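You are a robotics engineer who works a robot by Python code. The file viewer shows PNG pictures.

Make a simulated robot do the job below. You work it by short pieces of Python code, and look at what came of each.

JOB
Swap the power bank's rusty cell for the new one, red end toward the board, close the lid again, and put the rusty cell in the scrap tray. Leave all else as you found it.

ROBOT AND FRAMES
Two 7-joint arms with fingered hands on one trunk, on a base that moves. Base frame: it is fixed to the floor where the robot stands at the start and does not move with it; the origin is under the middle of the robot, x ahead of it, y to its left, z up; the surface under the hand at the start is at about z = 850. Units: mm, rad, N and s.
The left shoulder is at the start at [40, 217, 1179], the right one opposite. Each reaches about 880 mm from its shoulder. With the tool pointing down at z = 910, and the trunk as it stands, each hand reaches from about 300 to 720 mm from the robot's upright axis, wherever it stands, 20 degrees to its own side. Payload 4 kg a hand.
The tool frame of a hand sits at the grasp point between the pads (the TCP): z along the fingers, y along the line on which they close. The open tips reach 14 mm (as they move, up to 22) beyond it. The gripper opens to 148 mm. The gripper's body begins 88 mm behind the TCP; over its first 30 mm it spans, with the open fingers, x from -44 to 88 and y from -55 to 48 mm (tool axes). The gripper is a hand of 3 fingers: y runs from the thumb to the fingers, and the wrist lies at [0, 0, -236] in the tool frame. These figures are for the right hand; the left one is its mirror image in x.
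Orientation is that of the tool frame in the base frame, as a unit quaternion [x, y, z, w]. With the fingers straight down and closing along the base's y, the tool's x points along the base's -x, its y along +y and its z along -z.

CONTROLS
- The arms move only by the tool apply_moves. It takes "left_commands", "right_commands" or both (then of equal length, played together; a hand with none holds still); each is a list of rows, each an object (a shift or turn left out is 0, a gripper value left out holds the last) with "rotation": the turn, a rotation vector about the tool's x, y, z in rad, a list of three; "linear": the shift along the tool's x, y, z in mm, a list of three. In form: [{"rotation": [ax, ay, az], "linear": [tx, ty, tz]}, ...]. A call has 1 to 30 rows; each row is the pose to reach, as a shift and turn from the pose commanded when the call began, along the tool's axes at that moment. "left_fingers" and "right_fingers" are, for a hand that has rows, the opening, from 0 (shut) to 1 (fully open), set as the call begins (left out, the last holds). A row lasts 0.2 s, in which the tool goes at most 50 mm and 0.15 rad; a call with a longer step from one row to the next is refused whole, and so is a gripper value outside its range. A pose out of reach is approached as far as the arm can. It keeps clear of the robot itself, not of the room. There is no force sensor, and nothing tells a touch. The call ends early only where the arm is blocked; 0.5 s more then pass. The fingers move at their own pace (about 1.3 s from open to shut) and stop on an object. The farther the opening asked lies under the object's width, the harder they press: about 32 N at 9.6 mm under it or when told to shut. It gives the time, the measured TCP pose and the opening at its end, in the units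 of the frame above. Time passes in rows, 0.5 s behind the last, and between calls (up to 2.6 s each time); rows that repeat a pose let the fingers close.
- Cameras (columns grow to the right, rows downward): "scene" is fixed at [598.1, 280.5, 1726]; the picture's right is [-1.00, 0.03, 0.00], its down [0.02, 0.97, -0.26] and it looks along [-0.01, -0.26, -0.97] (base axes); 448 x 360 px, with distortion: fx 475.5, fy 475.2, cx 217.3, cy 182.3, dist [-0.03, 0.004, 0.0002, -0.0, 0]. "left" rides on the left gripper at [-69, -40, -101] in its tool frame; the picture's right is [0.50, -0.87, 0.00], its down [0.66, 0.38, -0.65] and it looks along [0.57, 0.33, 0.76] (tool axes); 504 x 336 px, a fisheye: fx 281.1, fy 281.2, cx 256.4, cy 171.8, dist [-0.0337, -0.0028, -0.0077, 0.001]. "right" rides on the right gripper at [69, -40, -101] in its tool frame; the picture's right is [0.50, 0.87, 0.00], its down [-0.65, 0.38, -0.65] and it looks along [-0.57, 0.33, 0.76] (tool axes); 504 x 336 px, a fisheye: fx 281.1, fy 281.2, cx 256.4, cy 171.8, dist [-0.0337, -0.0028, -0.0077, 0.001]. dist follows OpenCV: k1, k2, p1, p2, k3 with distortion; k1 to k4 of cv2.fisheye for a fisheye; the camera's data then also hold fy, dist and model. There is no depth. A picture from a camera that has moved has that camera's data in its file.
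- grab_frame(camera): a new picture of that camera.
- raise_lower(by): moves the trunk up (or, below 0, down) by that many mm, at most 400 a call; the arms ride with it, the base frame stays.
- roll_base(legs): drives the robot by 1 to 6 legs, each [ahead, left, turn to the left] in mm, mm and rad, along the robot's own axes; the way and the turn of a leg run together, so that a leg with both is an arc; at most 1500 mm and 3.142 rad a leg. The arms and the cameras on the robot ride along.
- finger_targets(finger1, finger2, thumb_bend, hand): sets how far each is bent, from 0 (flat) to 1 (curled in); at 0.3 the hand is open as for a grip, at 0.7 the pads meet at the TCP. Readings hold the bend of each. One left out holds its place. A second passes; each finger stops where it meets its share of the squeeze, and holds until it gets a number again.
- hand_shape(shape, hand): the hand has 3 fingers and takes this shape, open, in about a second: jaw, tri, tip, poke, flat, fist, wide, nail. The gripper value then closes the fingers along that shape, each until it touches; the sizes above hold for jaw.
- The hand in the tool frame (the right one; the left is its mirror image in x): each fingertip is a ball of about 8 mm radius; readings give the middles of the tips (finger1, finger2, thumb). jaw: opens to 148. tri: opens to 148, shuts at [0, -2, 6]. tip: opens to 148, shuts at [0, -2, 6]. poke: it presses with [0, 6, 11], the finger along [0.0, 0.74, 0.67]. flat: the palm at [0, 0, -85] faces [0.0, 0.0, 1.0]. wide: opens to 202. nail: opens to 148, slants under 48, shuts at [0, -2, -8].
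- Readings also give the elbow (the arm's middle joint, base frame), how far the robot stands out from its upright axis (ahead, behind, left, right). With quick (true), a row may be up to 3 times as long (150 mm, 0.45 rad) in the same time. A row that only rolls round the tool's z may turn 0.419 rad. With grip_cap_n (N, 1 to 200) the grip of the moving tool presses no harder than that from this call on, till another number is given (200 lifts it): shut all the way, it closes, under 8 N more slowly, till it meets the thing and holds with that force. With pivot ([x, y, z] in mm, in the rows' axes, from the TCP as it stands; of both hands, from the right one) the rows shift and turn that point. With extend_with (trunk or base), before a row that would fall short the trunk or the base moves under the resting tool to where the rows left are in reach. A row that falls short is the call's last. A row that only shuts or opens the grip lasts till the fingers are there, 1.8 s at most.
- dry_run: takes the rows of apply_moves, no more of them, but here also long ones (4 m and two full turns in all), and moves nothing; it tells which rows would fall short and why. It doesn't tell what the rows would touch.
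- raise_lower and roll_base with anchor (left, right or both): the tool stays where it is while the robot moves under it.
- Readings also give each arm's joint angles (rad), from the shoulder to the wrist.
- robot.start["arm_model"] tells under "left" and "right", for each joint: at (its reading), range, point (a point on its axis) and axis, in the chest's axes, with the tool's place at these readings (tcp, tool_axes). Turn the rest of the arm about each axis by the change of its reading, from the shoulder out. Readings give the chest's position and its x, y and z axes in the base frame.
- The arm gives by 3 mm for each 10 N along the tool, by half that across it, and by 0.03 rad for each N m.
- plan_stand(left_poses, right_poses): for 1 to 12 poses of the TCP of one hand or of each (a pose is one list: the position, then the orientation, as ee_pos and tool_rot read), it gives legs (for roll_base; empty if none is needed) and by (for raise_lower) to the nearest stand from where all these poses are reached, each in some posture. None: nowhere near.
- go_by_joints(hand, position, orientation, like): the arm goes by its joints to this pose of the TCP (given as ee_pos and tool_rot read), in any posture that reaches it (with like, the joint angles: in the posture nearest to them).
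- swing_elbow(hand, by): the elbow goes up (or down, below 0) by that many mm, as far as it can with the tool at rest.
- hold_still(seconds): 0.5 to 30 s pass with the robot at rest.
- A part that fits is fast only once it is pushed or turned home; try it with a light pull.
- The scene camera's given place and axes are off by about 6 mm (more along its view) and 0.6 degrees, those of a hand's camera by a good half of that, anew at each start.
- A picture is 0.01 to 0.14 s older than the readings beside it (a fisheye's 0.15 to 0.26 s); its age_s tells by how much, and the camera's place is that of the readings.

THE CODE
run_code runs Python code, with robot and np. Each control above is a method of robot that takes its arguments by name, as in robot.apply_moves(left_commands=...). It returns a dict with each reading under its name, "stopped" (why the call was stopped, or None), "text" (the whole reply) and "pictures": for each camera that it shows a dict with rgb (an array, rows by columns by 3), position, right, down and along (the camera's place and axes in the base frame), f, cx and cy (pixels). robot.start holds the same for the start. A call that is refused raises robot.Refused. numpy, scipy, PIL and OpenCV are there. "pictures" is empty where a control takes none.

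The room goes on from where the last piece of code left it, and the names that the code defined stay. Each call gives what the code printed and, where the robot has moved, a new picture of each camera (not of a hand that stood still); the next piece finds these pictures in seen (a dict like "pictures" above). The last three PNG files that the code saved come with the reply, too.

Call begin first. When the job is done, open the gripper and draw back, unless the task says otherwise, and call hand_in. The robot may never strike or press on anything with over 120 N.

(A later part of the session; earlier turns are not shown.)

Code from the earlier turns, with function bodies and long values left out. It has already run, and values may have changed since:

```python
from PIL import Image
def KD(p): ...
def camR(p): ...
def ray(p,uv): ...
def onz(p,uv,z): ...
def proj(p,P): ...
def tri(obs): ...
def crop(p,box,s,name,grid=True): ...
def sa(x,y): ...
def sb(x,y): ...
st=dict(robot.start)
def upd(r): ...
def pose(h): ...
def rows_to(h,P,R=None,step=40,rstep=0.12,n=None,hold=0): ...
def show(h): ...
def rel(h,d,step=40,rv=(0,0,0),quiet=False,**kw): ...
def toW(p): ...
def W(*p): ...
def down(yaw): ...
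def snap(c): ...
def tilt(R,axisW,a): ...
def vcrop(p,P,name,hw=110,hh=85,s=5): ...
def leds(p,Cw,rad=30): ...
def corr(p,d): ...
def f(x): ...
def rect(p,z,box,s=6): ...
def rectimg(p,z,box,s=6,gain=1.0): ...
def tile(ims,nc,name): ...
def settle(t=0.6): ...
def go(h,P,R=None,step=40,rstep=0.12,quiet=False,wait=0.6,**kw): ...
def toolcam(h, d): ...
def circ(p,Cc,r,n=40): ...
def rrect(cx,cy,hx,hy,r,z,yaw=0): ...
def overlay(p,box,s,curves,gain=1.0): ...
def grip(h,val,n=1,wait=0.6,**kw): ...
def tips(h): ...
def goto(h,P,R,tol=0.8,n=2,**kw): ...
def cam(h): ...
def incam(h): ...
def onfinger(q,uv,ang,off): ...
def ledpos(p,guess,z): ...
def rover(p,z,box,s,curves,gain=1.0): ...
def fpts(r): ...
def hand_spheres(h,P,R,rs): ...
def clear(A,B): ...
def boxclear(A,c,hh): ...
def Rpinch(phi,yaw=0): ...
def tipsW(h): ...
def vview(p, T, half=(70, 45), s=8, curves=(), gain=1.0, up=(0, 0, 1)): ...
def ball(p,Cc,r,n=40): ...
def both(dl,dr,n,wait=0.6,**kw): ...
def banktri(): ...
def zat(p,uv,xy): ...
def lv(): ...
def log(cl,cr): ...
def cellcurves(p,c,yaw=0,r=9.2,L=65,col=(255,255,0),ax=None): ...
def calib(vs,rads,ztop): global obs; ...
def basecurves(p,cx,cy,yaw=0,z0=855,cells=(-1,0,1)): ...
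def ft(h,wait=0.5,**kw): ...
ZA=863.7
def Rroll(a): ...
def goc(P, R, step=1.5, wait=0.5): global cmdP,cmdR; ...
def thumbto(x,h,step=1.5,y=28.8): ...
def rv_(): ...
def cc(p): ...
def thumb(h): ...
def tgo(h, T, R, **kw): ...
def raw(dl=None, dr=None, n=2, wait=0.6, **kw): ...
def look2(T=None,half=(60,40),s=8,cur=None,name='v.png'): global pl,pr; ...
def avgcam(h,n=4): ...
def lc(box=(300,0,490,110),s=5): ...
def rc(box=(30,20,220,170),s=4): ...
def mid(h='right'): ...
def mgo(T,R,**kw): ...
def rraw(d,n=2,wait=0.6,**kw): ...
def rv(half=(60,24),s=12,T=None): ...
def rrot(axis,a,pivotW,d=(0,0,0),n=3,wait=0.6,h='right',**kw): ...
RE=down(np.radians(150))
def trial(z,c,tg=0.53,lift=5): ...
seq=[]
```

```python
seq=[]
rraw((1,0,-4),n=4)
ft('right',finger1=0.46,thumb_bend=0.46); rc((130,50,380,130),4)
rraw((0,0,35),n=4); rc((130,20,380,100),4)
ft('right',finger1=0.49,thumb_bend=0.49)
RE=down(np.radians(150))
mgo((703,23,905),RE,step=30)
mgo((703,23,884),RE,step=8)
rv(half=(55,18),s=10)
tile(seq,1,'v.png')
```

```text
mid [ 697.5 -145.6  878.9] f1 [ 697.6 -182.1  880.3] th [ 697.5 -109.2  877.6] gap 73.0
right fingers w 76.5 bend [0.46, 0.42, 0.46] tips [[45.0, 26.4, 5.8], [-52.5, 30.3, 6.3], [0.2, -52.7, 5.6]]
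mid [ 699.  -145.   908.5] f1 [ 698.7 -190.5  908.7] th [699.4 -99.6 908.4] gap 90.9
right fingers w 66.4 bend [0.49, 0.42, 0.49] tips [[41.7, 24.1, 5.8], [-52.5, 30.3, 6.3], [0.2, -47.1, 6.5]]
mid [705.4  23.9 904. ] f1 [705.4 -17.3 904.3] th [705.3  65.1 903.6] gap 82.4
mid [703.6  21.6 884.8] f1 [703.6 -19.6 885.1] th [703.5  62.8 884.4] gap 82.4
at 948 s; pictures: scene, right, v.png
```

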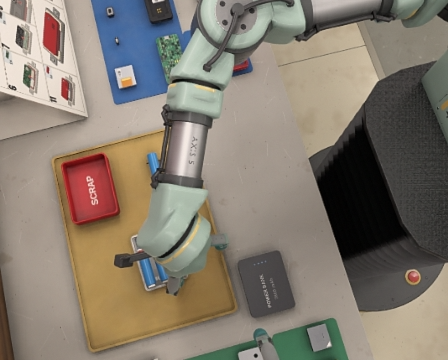

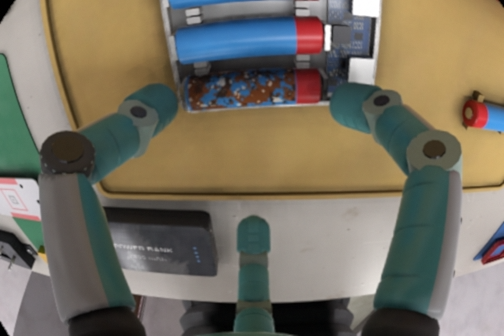

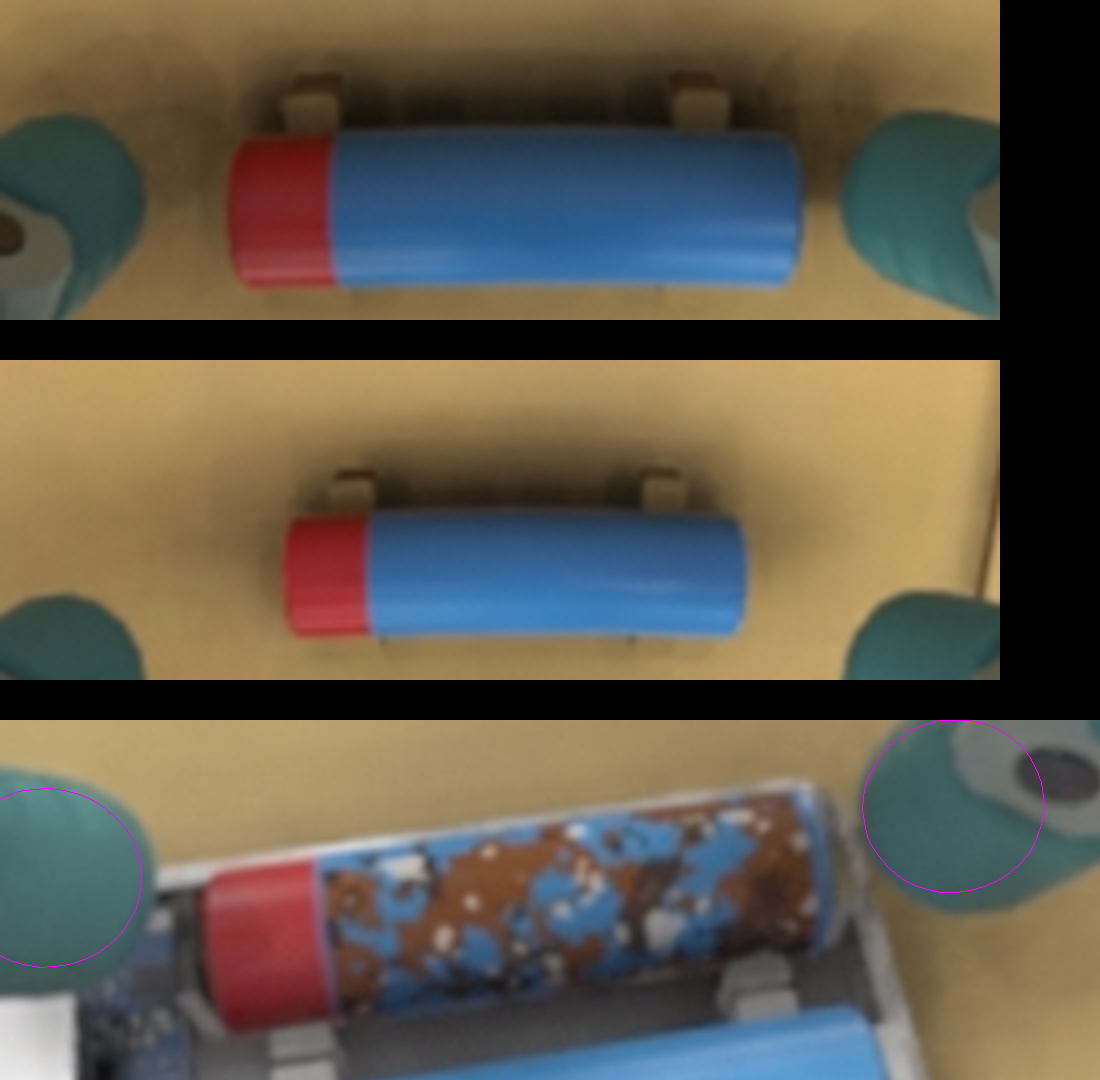

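```python
seq=[]
RE=tilt(down(np.radians(152.5)),(1,0,0),-0.018)
print(RE.apply([0,0,1]),toW(RE.apply([0,0,1])))
mgo((705,23,879),RE,step=4); rc((130,50,380,130),4)
rraw((0,0,-3.5),n=3); rc((130,50,380,130),4)
tile(seq,1,'v.png')
```

```text
[ 0.   -0.02 -1.  ] [-0.   -0.02 -1.  ]
mid [703.7  24.  878.9] f1 [705.6 -17.1 879.7] th [701.8  65.2 878.1] gap 82.4
mid [703.8  22.5 877. ] f1 [705.7 -18.6 877.8] th [701.9  63.7 876.2] gap 82.4
at 950 s; pictures: scene, right, v.png
```

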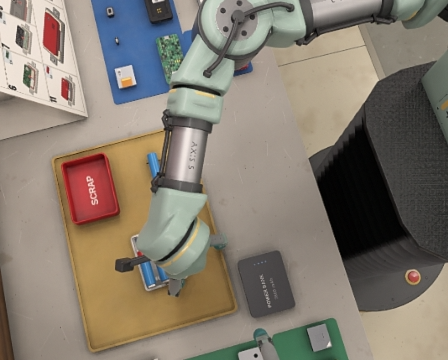

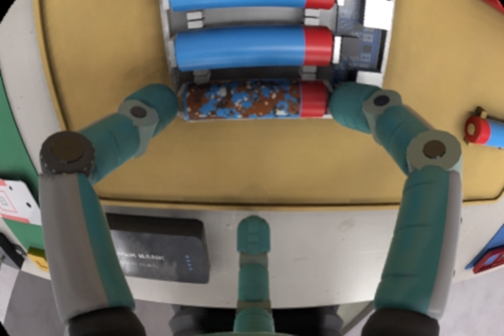

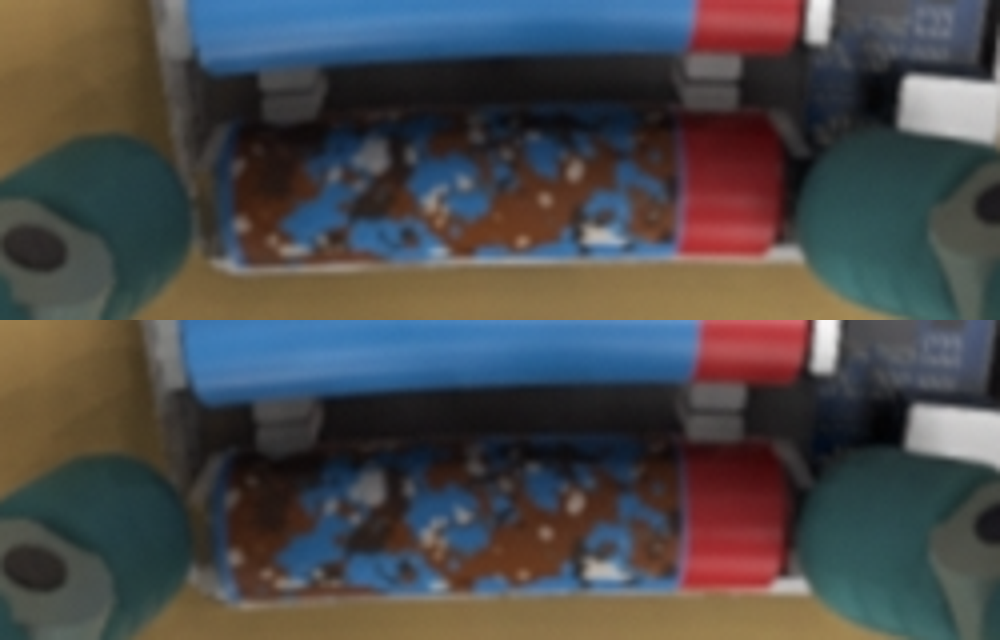

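```python
seq=[]
rraw((0,0,-1))
ft('right',finger1=0.53,thumb_bend=0.55); print(' closed',tipsW('right')[[0,2]].round(1).tolist()); rc((130,50,380,130),4)
pv=tipsW('right')[0]
rrot((1,0,0),0.04,pv,n=4); rc((130,50,380,130),4)
rrot((1,0,0),0.04,pv,n=4); rc((130,50,380,130),4)
tile(seq,1,'v.png')
```

```text
mid [703.6  24.2 876.5] f1 [705.2 -16.2 877.2] th [702.   64.6 875.7] gap 80.9
right fingers w 60.9 bend [0.49, 0.42, 0.54] tips [[40.1, 25.2, 6.0], [-52.5, 30.3, 6.3], [-0.1, -39.5, 6.1]]
 closed [[703.3, -17.5, 876.1], [697.3, 58.4, 875.3]]
[[705.8, -17.9, 875.9], [621.2, 20.1, 876.6], [699.3, 56.7, 877.9]]
[[702.8, -15.4, 878.9], [620.6, 21.4, 879.5], [696.6, 54.5, 882.0]]
at 957 s; pictures: scene, right, v.png
```

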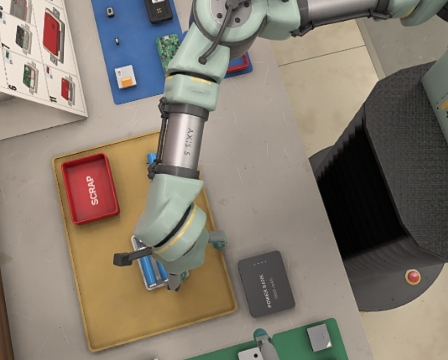

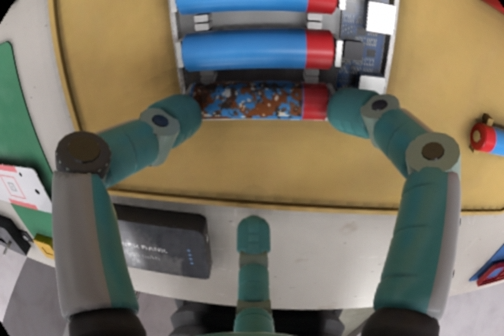

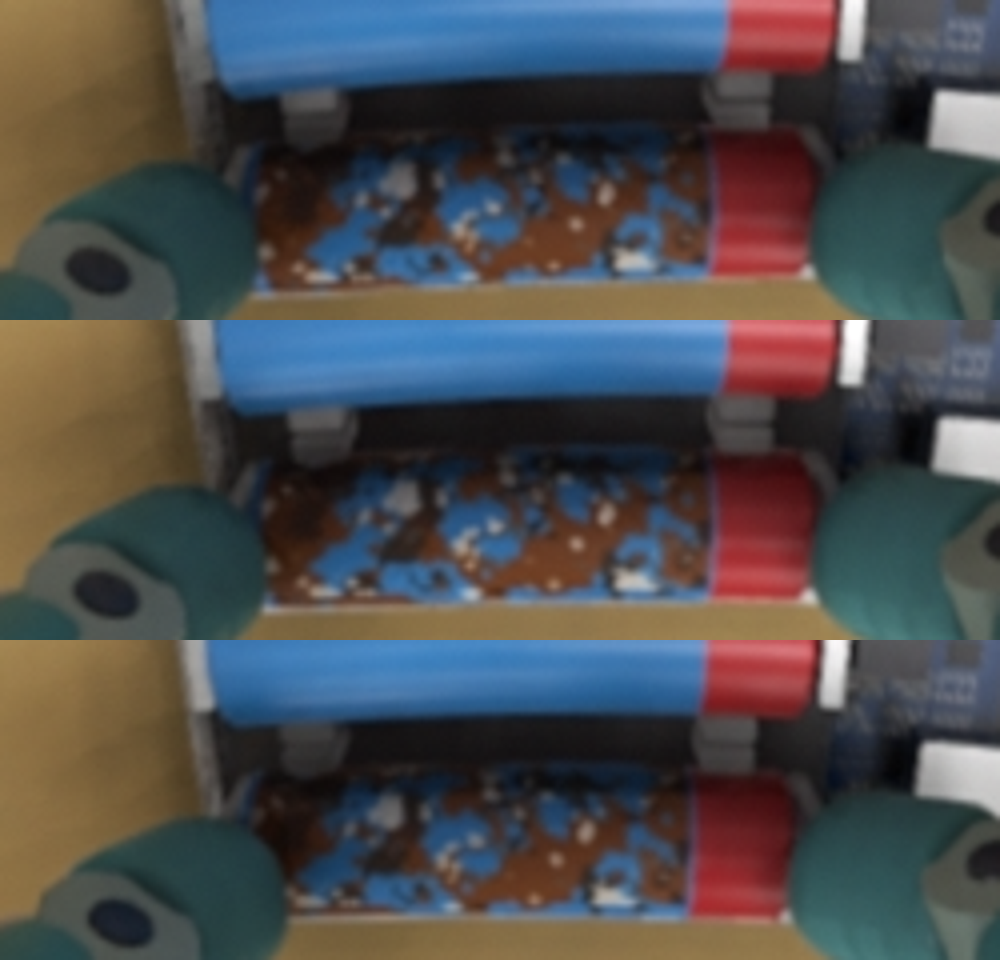

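```python
rraw((0,0,5))
ft('right',finger1=0.46,thumb_bend=0.46)
rraw((0,0,25),n=3)
goto('right',W(742,-55,935),down(np.pi),step=20)
ft('right',finger1=0.66,finger2=0.66,thumb_bend=0.355)
upd(robot.hand_shape(shape='jaw',hand='left')); grip('left',1.0,grip_cap_n=6)
goto('left',W(555,105,940),down(0),step=30)
pl=avgcam('left',2); pr=avgcam('right',2)
a=rover(pl,866.5,(490,620,40,180),6,[(rrect(555,111,39.5,51.3,6.5,866.5,0),(0,255,0)),(rrect(555,111,39.5,51.3,6.5,850,0),(0,255,255))],1.5)
b=rover(pr,ZA,(670,790,-50,80),6,basecurves(pr,727,9,0.05,852),1.3)
tile([a,b],2,'v.png')
```

```text
mid [698.9  20.8 884.3] f1 [701.9 -12.8 882.9] th [695.9  54.3 885.8] gap 67.4
right fingers w 76.0 bend [0.46, 0.42, 0.46] tips [[46.1, 25.7, 6.0], [-52.5, 30.3, 6.3], [0.8, -51.6, 6.4]]
mid [705.5  22.5 910.3] f1 [707.9 -22.1 907.7] th [703.2  67.2 912.9] gap 89.6
right t 967.1 pos [734.7 127.7 934.9] W [743.73 -54.32 934.9 ] z [0.006, 0.001, -1.0] y [0.242, -0.97, 0.001] w 76.0
right fingers w 71.7 bend [0.66, 0.66, 0.35] tips [[14.3, 7.9, 6.2], [-14.3, 8.1, 5.3], [-0.1, -77.7, 5.7]]
left t 978.5 pos [512.7 237.  938.8] W [554.88 105.56 938.8 ] z [0.0, -0.002, -1.0] y [-0.24, 0.971, -0.002] w 147.6
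at 979 s; pictures: scene, right, left, v.png
```

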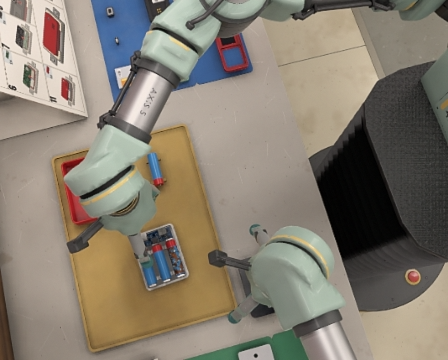

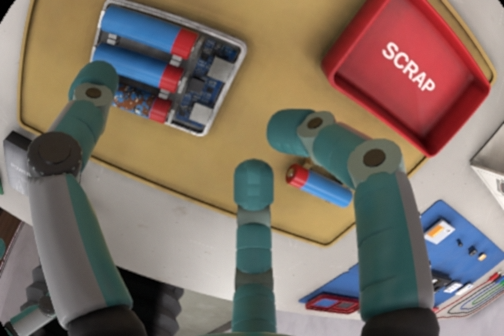

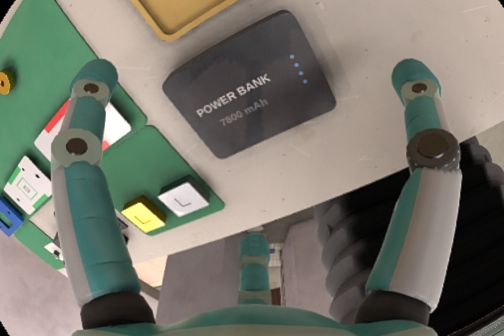

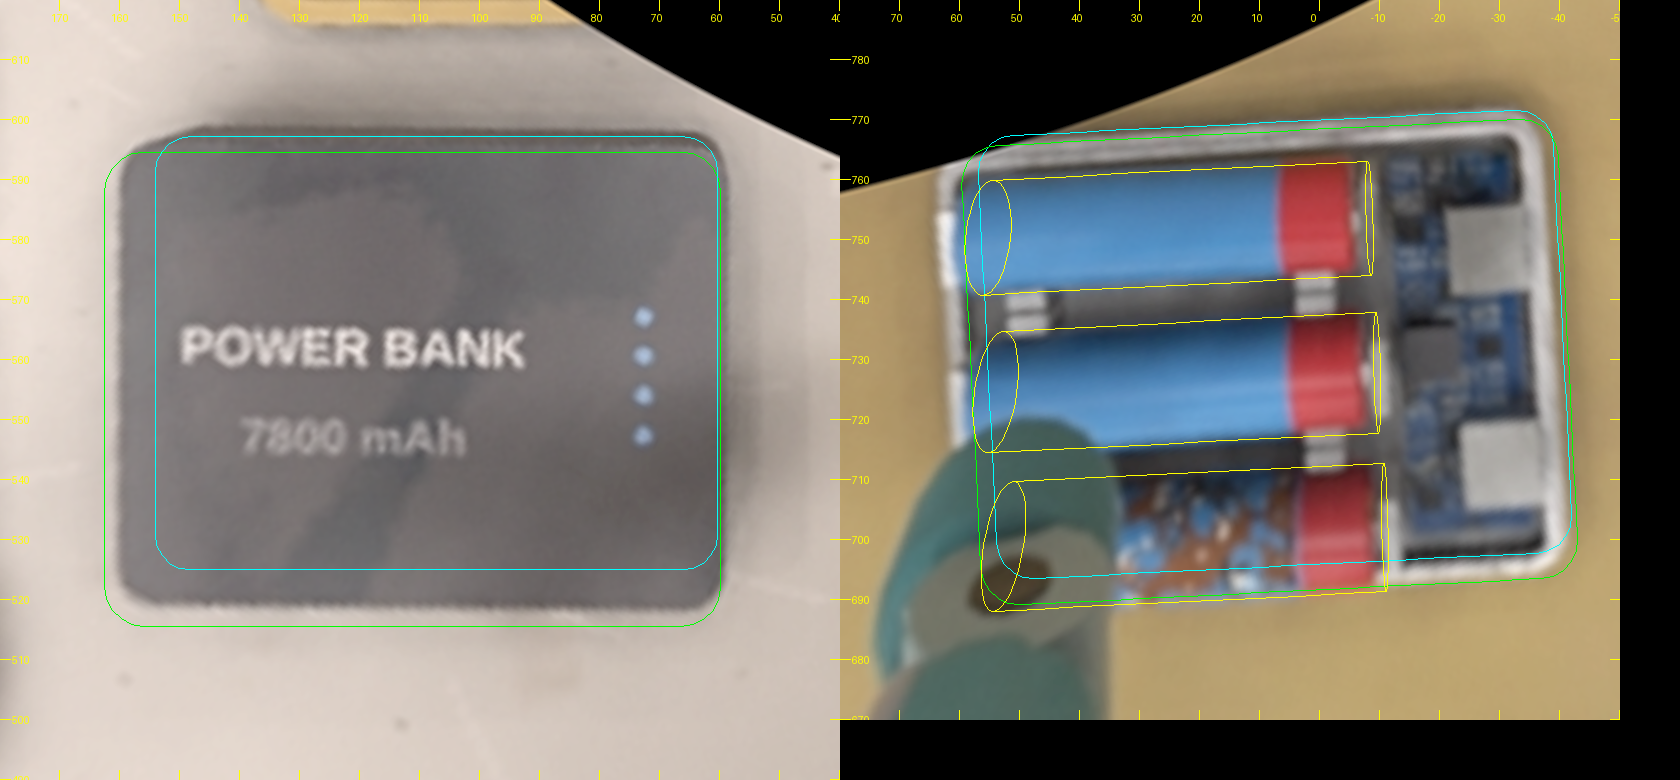

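```python
grip('left',0.8)
print(tipsW('left').round(1).tolist())
goto('left',W(557,104,890),down(0),step=15)
goto('left',W(557,104,867.5),down(0),step=6)
print(tipsW('left').round(1).tolist())
grip('left',0.55,grip_cap_n=6,wait=1.5); print(tipsW('left').round(1).tolist())
grip('left',0.3,grip_cap_n=18,wait=1.5); print(tipsW('left').round(1).tolist())
rel('left',(0,0,25),step=6)
print(st['left_fingertips'])
pl=avgcam('left',2)
Image.fromarray(pl['rgb']).resize((1008,672),Image.LANCZOS).save('l.png')
```

```text
[[613.4, 138.8, 933.0], [496.5, 139.8, 933.1], [554.5, 38.9, 932.2]]
left t 984.9 pos [514.9 233.7 888.8] W [556.21 101.83 888.8 ] z [-0.003, 0.006, -1.0] y [-0.24, 0.971, 0.006] w 116.2
left t 989.6 pos [517.  236.3 869.9] W [558.88 103.84 869.9 ] z [0.02, 0.017, -1.0] y [-0.244, 0.97, 0.011] w 117.6
[[617.6, 138.2, 867.2], [500.5, 137.9, 863.3], [559.0, 37.2, 862.5]]
[[615.9, 136.6, 868.1], [522.9, 126.8, 864.4], [560.8, 58.7, 864.1]]
[[618.3, 139.1, 867.8], [528.2, 124.1, 862.4], [563.2, 70.5, 864.1]]
left t 996.8 pos [517.  238.  884.7] W [559.29 105.49 884.7 ] z [-0.028, -0.016, -0.999] y [-0.24, 0.971, -0.008] w 72.6
[[-53.1, 28.7, 4.8], [35.9, 15.5, 4.4], [-0.8, -38.1, 4.7]]
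at 997 s; pictures: scene, left, l.png
```

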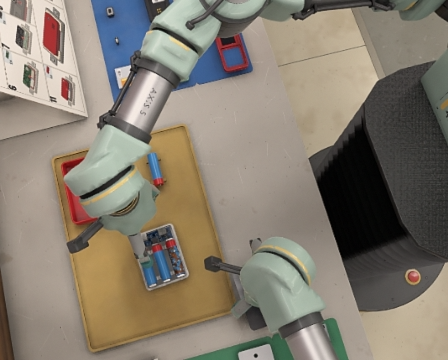

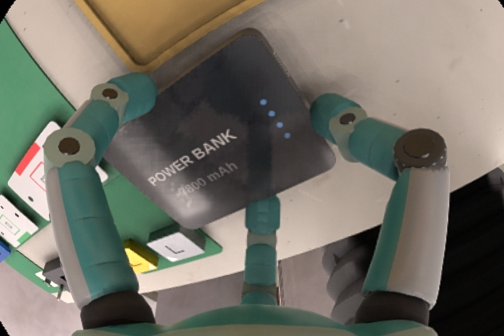

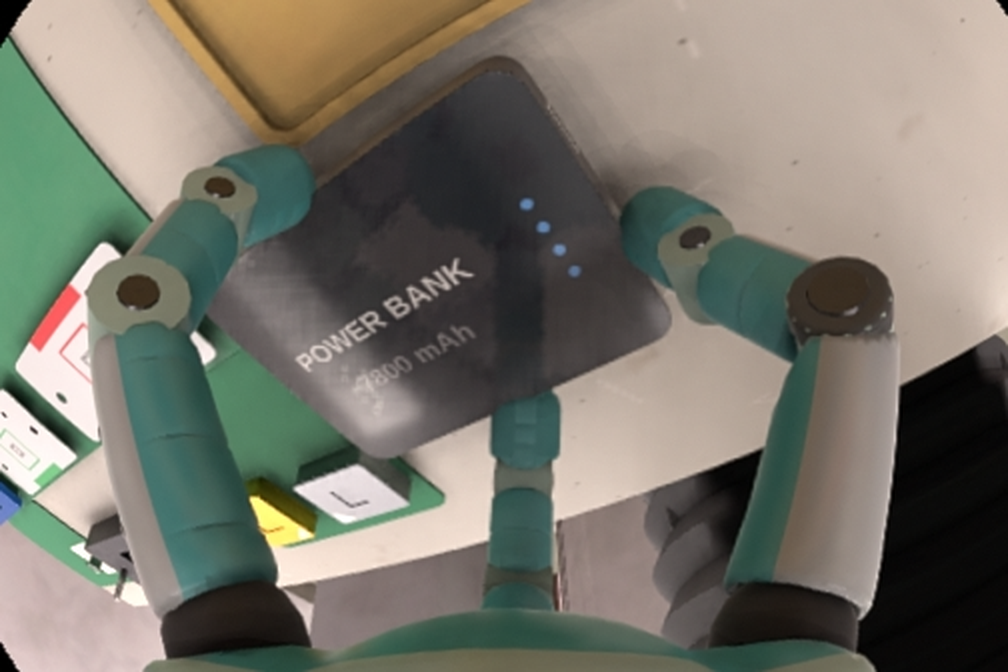

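```python
s0=robot.start['pictures']['scene']; s1=snap('scene')
a=Image.fromarray(s0['rgb']).resize((896,720),Image.BICUBIC); b=Image.fromarray(s1['rgb']).resize((896,720),Image.BICUBIC)
tile([a,b],2,'s.png')
rover(pl,855,(540,700,40,200),5,[],1.3).save('v.png')
print(tipsW('left').round(1).tolist())
```

```text
[[612.3, 134.0, 878.0], [523.3, 121.0, 881.3], [559.9, 67.4, 880.3]]
at 997 s; pictures: s.png, v.png
```

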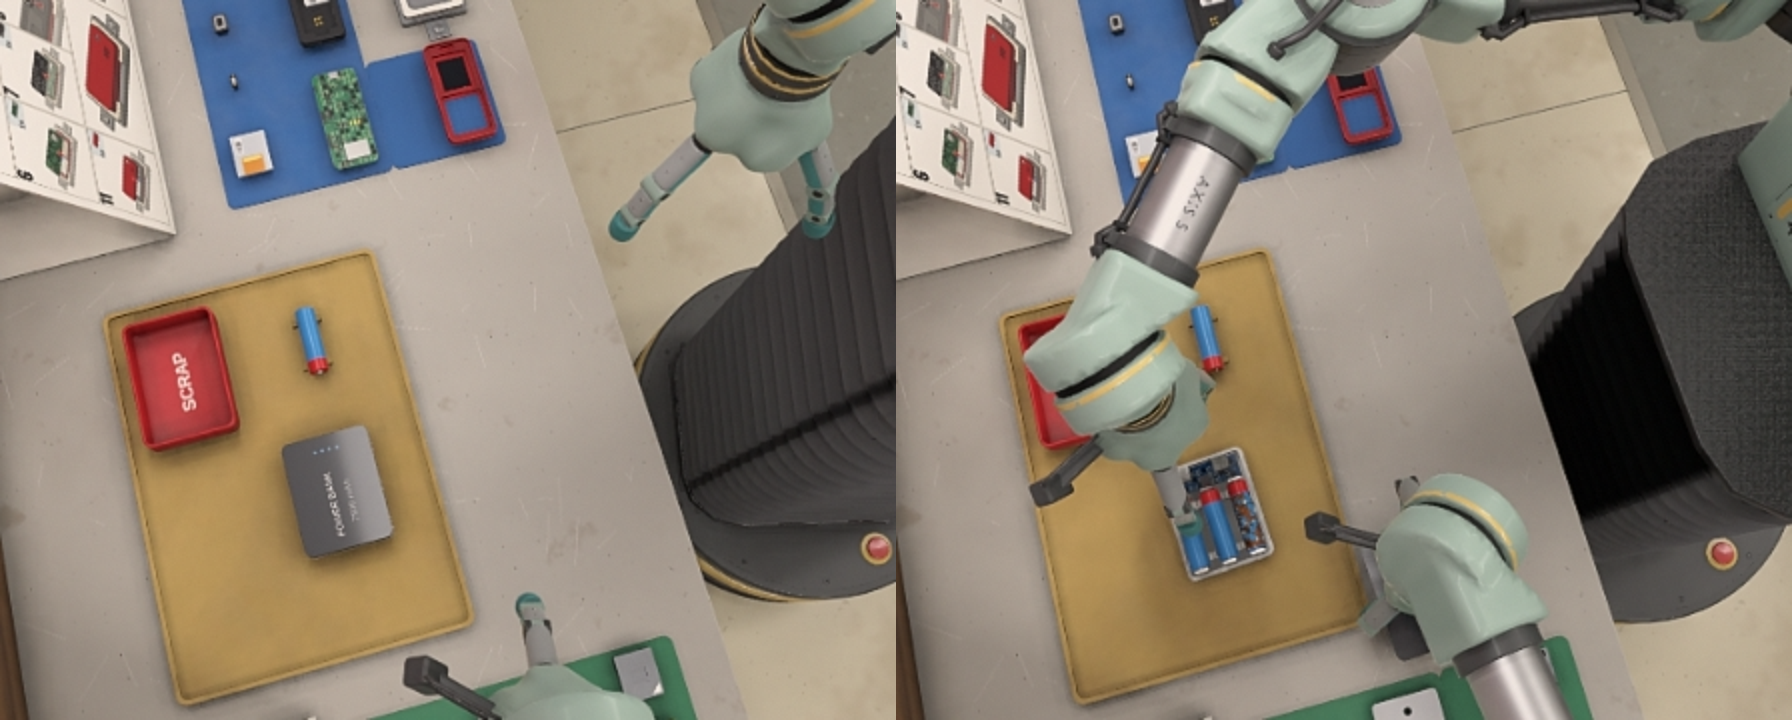

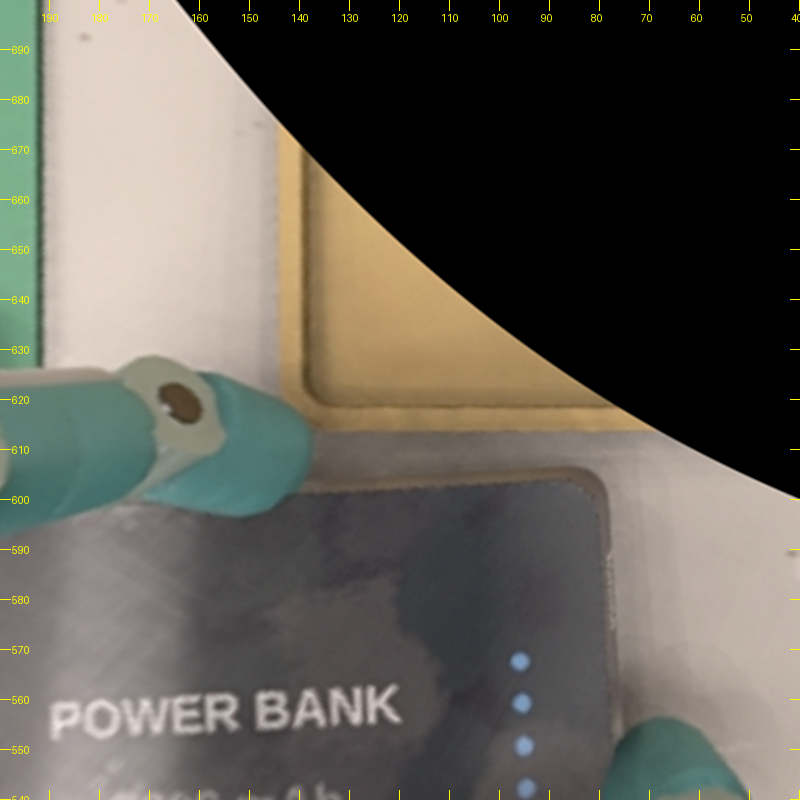

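```python
goto('left',W(528,75,885),down(0),step=10)
go('left',W(528,75,871),down(0),step=3)
grip('left',0.85,grip_cap_n=6,wait=1.2)
rel('left',(0,0,25),step=8)
pl=avgcam('left',2)
c,yw,sp=ledpos(pl,(537,57),866.5); print(c,yw,sp)
LC=(c[0]-0.4,c[1]+37.4)
rover(pl,866.5,(480,600,20,160),6,[(rrect(LC[0],LC[1],39.5,51.3,6.5,866.5,yw),(0,255,0)),(rrect(LC[0],LC[1],39.5,51.3,6.5,850,yw),(0,255,255))],1.5).save('v.png')
```

```text
left t 1001.3 pos [493.6 199.1 885.2] W [527.15  73.43 885.2 ] z [-0.002, -0.002, -1.0] y [-0.238, 0.971, -0.002] w 72.0
left t 1003.2 pos [495.2 202.2 871.1] W [529.46  76.05 871.1 ] z [-0.004, -0.0, -1.0] y [-0.238, 0.971, 0.0] w 72.4
left t 1008.0 pos [494.  201.4 896.3] W [528.1   75.56 896.3 ] z [-0.004, -0.0, -1.0] y [-0.238, 0.971, 0.0] w 127.7
Traceback (most recent call last):
  File "code110", line 7, in <module>
    c,yw,sp=ledpos(pl,(537,57),866.5); print(c,yw,sp)
            ~~~~~~^^^^^^^^^^^^^^^^^^^
  File "code24", line 8, in ledpos
    l=leds(p,W(guess[0],guess[1],z),rad=26); w=toW(onz(p,l,z));
                                                   ~~~^^^^^^^
  File "code2", line 16, in onz
    d=ray(p,uv); o=np.array(p['position'],float)
  File "code2", line 10, in ray
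    K,D=KD(p); uv=np.array(uv,float).reshape(-1,1,2)
                  ~~~~~~~~~~~~~~~~~~~~~~~~~~^^^^^^^^
ValueError: cannot reshape array of size 1 into shape (1,2)
at 1008 s; pictures: scene, left
```

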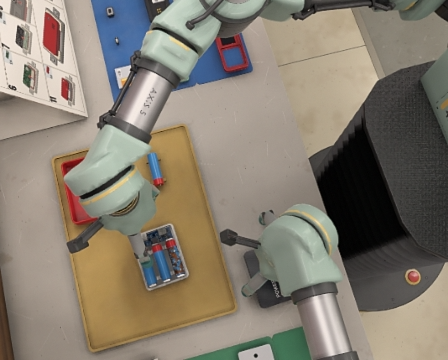

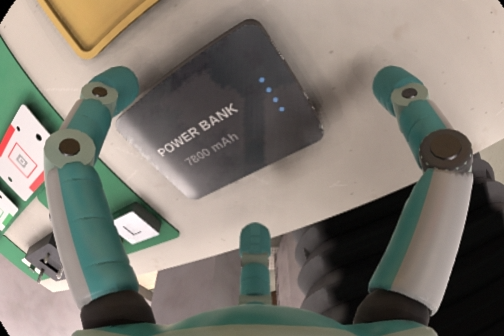

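```python
rover(pl,866.5,(480,600,20,160),6,[(rrect(538,93,39.5,51.3,6.5,866.5,0.05),(0,255,0)),(rrect(538,93,39.5,51.3,6.5,850,0.05),(0,255,255))],1.5).save('v.png')
```

```text
at 1008 s; pictures: v.png
```

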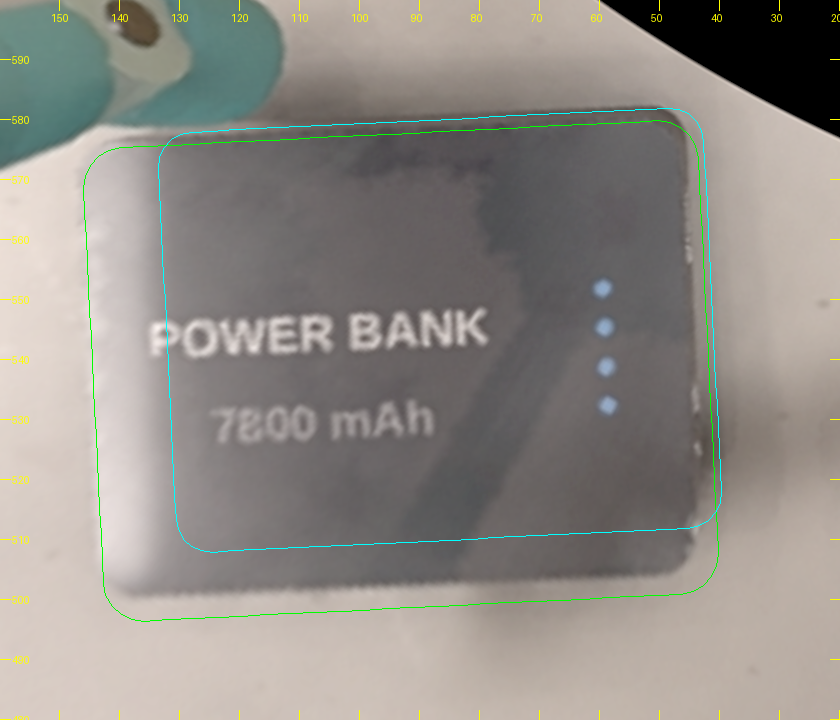

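```python
RLg=down(0.045)
grip('left',0.78)
goto('left',W(540,89,885),RLg,step=10)
go('left',W(540,89,873),RLg,step=5)
go('left',W(540,89,868),RLg,step=3)
print(tipsW('left').round(1).tolist())
grip('left',0.55,grip_cap_n=6,wait=1.5); print(tipsW('left').round(1).tolist())
grip('left',0.3,grip_cap_n=18,wait=1.5); print(tipsW('left').round(1).tolist())
show('left'); pl0=avgcam('left',2); Pl0,Rl0=pose('left')
rel('left',(0,0,30),step=6)
print(st['left_fingertips'])
pl=avgcam('left',2)
tile([Image.fromarray(p['rgb']).resize((1008,672),Image.LANCZOS) for p in (pl0,pl)],1,'l.png')
```

```text
left t 1012.8 pos [502.9 217.2 884.6] W [540.57  88.73 884.6 ] z [-0.001, 0.004, -1.0] y [-0.289, 0.957, 0.004] w 114.7
left t 1014.5 pos [501.5 216.7 872. ] W [539.09  88.59 872.  ] z [-0.003, -0.007, -1.0] y [-0.291, 0.957, -0.005] w 114.7
left t 1015.9 pos [501.7 217.3 868.9] W [539.43  89.12 868.9 ] z [0.008, 0.001, -1.0] y [-0.279, 0.96, -0.001] w 114.7
[[595.0, 124.6, 863.4], [482.2, 119.8, 861.4], [541.7, 24.4, 863.5]]
[[584.2, 114.8, 863.6], [492.8, 111.2, 861.7], [542.2, 34.5, 862.7]]
[[584.0, 114.5, 862.6], [493.4, 111.1, 862.3], [541.5, 37.0, 863.5]]
left t 1020.7 pos [501.7 217.3 868.9] W [539.43  89.12 868.9 ] z [0.008, 0.001, -1.0] y [-0.279, 0.96, -0.001] w 86.5
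left t 1022.8 pos [502.8 217.1 899.5] W [540.44  88.66 899.5 ] z [0.008, 0.001, -1.0] y [-0.279, 0.96, -0.001] w 86.1
[[-45.5, 23.7, 6.6], [45.2, 23.7, 6.2], [-0.1, -52.2, 5.5]]
at 1023 s; pictures: scene, left, l.png
```

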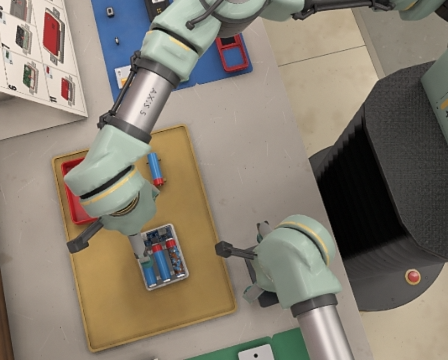

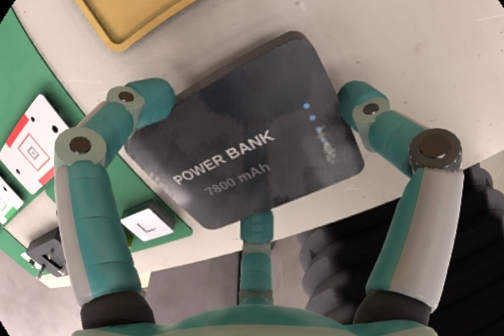

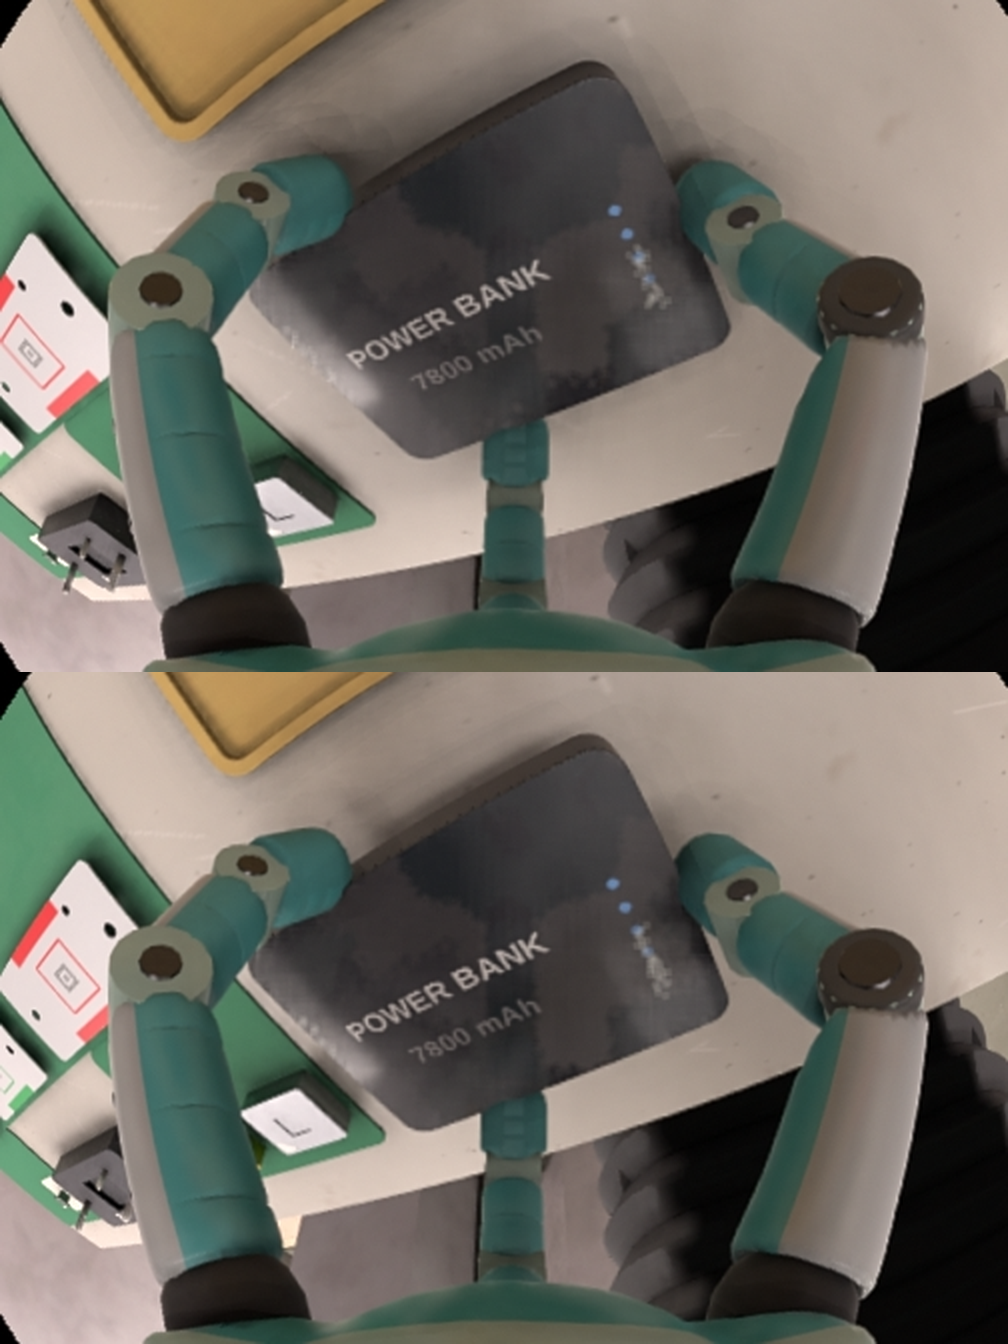

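```python
BY=0.055
RLt=down(-np.pi/2+BY); RR=down(np.pi+BY)
goto('left',W(560,30,920),RLt,step=15,rstep=0.1)
tgo('right',(739.4,25.7,890),RR,step=15,grip_cap_n=22)
tgo('right',(739.4,25.7,879),RR,step=4)
raw(dr=(0,0,-6),n=3)
goto('left',W(620,19,892),RLt,step=15)
def lidcur(z=None):
    P,R=pose('left'); c=toW(P+R.apply([0,6,18.9])); y=toW(R.apply([0,1,0])); yw=np.arctan2(-y[0],y[1])
    return [(rrect(c[0],c[1],39.5,51.3,6.5,c[2],yw),(0,255,255)),(rrect(c[0],c[1],39.5,51.3,6.5,c[2]+16.5,yw),(0,255,0))]
def cc(p):
    return basecurves(p,727.2,12,BY,852)[2:]+lidcur()
look2((700,24,868),half=(65,40))
```

```text
left t 1029.5 pos [537.4 165.4 921.1] W [561.47  30.11 921.1 ] z [0.003, -0.002, -1.0] y [0.954, 0.299, 0.002] w 86.1
right thumb [740.1  25.6 890.2] give [ 0.7 -0.1  0.2]
right thumb [737.9  26.2 878.4] give [-1.5  0.5 -0.6]
L [510.4  26.4 914.9] [561.2  30.4 921.2] R [739.6  24.6 875.1] [744.  -49.2 880.2]
left t 1041.6 pos [594.6 169.2 891.7] W [617.88  19.92 891.7 ] z [0.005, 0.004, -1.0] y [0.954, 0.299, 0.006] w 86.4
at 1042 s; pictures: scene, right, left, v.png
```

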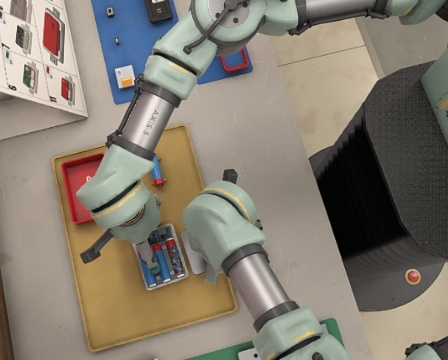

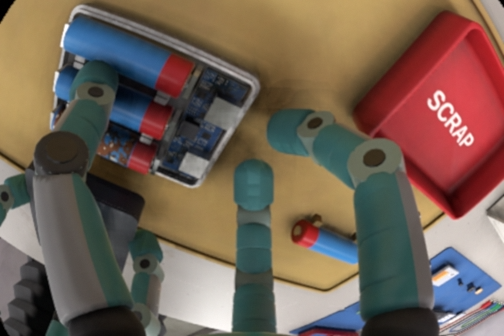

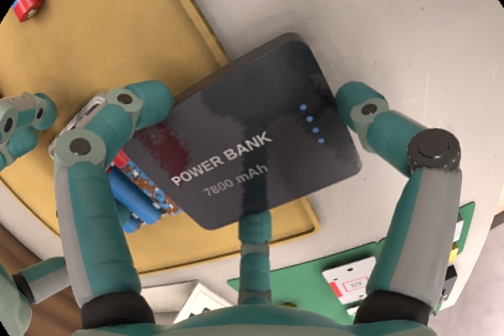

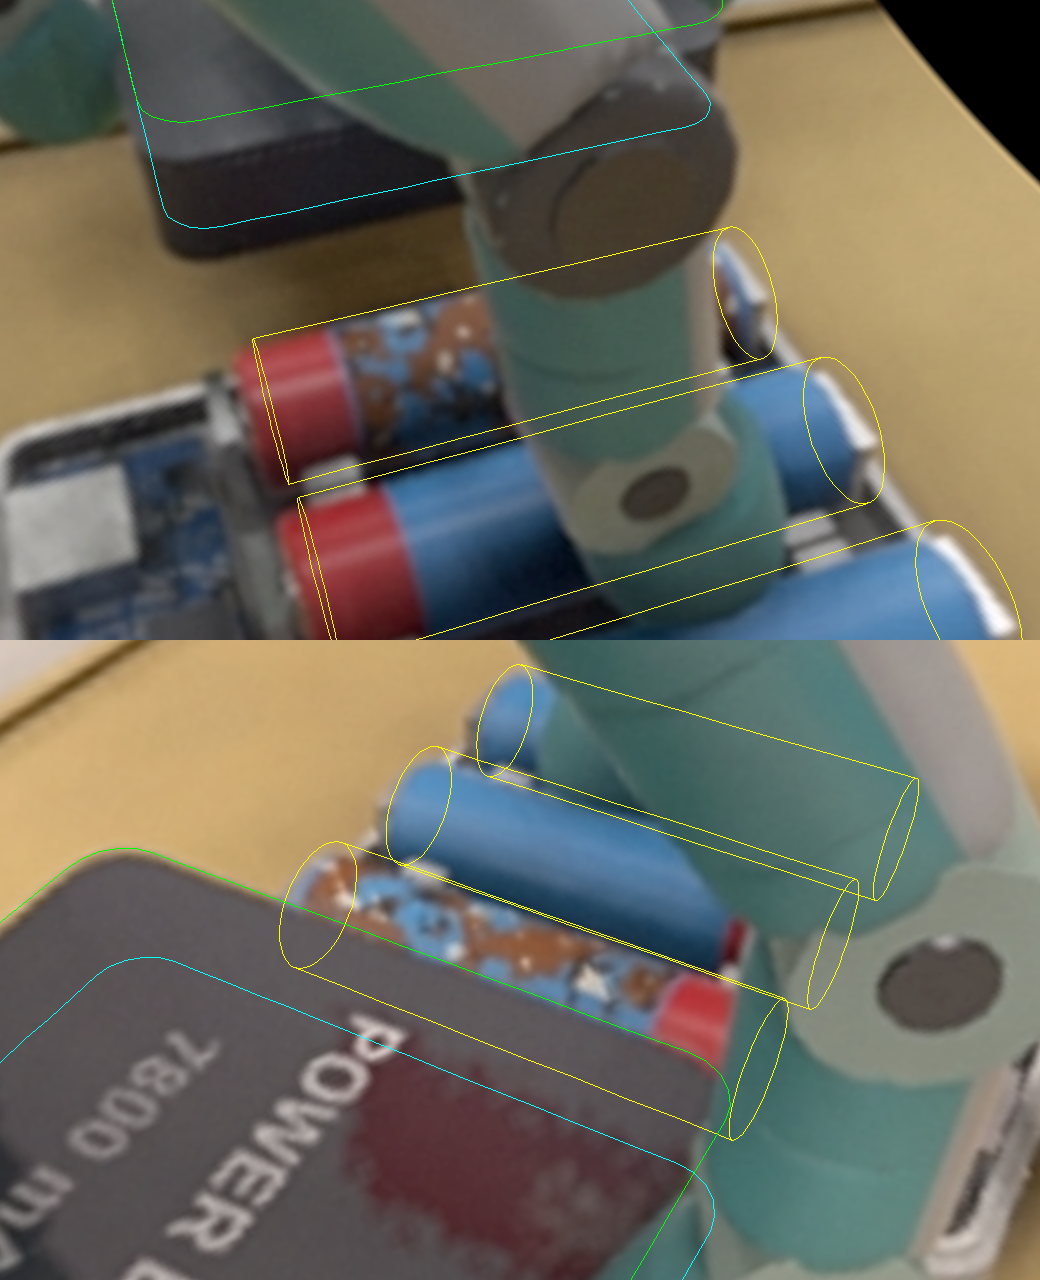

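```python
seq=[]
def rview(T=(700,20,868),half=(55,32),s=8,cur=False):
    p=cam('right'); seq.append(vview(p,W(*T),half,s,cc(p) if cur else (),1.4)); return p
def lraw(d,n=2,wait=0.6,**kw):
    P,R=pose('left'); v=R.inv().apply(W(*d))
    r=upd(robot.apply_moves(left_commands=[{'linear':(v*(i+1)/n).tolist(),'rotation':[0,0,0]} for i in range(n)],**kw))
    if r.get('stopped'): print('STOP',r['stopped'])
    if wait: settle(wait)
    P,R=pose('left'); print('L',toW(P).round(1),toW(R.apply([0,0,1])*100).round(1),'Rthumb',thumb('right').round(1))
go('left',W(626,19,884),RLt,step=4); rview()
lraw((4,0,0)); rview()
lraw((3,0,0)); rview()
lraw((3,0,0)); rview()
tile(seq,2,'v.png')
```

```text
left t 1043.4 pos [603.1 171.6 884.1] W [626.71  20.19 884.1 ] z [-0.002, -0.003, -1.0] y [0.956, 0.294, -0.003] w 86.4
L [629.5  19.5 884.4] [  -0.7   -0.1 -100. ] Rthumb [738.   28.4 874.2]
L [633.3  20.9 882.8] [  -0.9   -0.2 -100. ] Rthumb [739.6  29.4 876. ]
L [635.7  18.6 883.5] [  -0.9   -0.2 -100. ] Rthumb [738.6  31.9 877.5]
at 1049 s; pictures: scene, left, v.png
```

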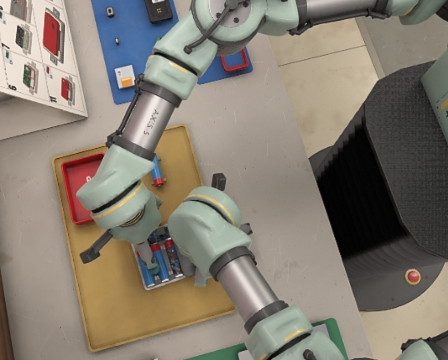

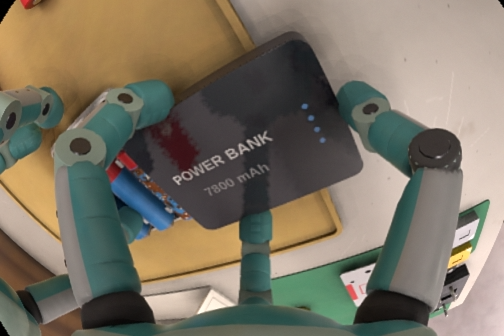

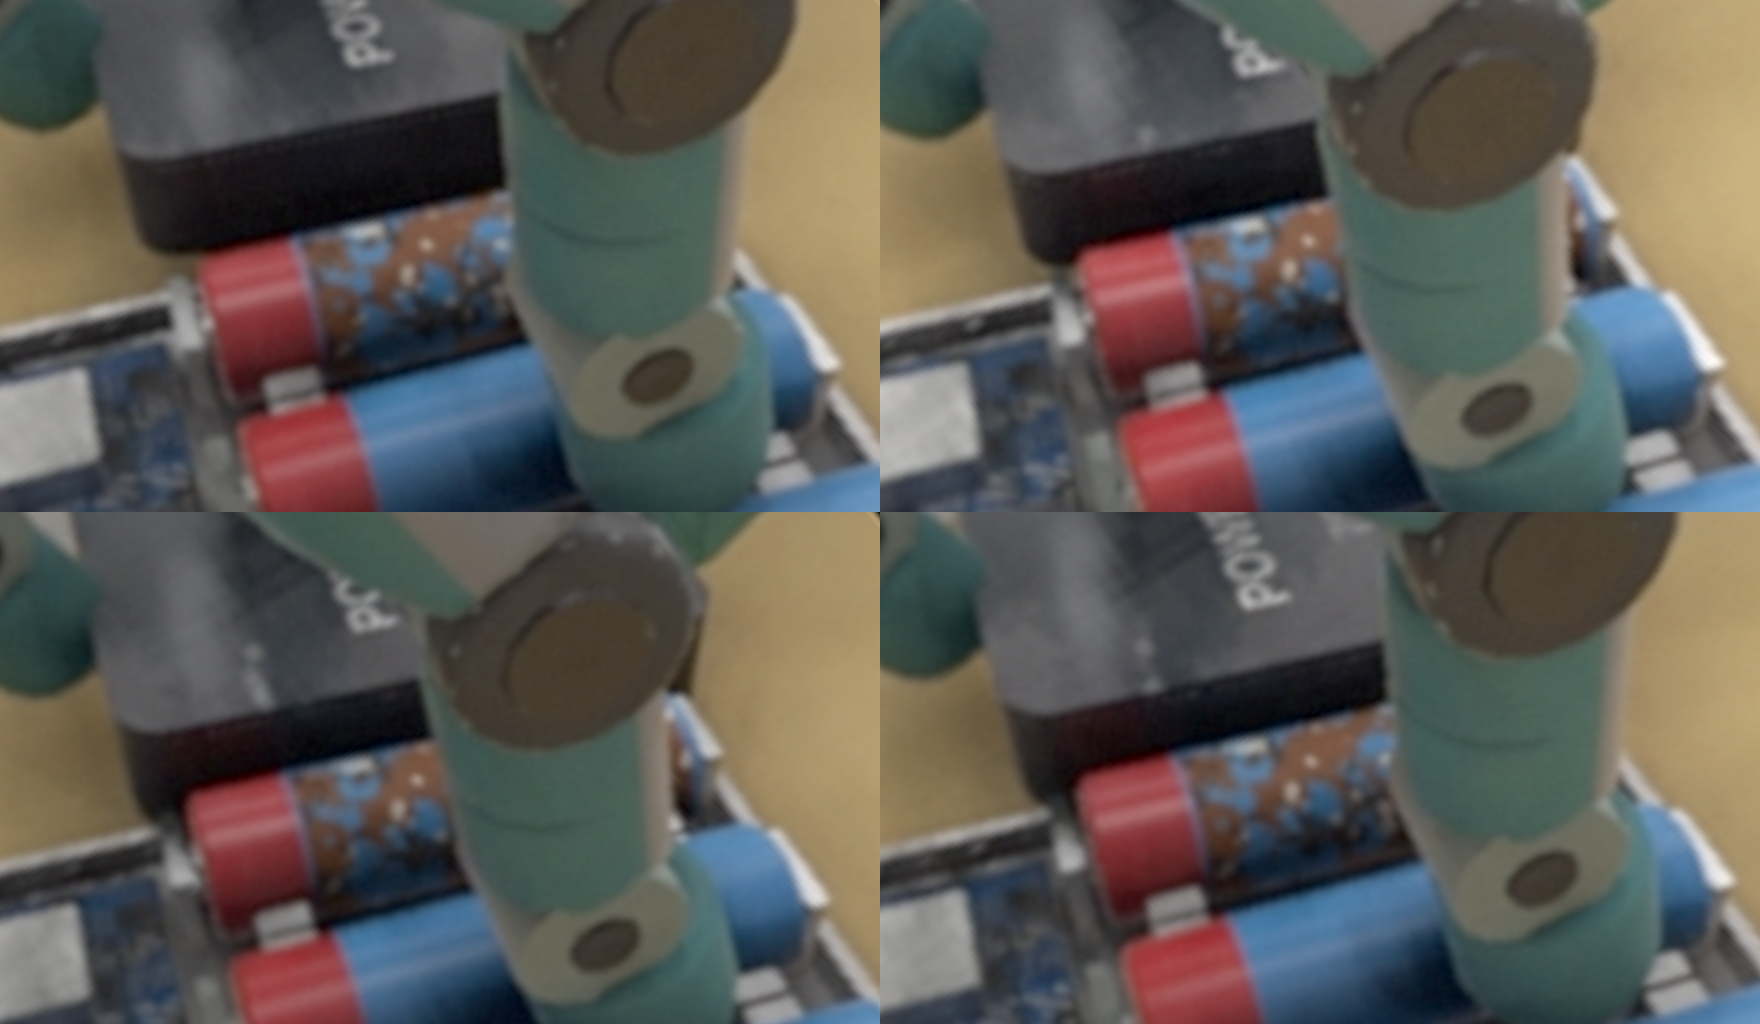

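```python
seq=[]
lraw((1.5,0,2)); rview()
lraw((1,0,2)); rview()
lraw((1,0,2)); rview()
lraw((1,0,2)); rview()
tile(seq,2,'v.png')
```

```text
L [637.9  19.  885.4] [  -1.2   -0.2 -100. ] Rthumb [740.5  29.5 879.3]
L [637.3  18.9 888.5] [  -0.8   -0.6 -100. ] Rthumb [740.1  30.5 878.7]
L [639.8  17.6 891.2] [  -0.7   -0.4 -100. ] Rthumb [739.2  30.3 878.2]
L [640.3  19.4 893.8] [  -0.4   -0.1 -100. ] Rthumb [738.2  31.2 877.6]
at 1056 s; pictures: scene, left, v.png
```

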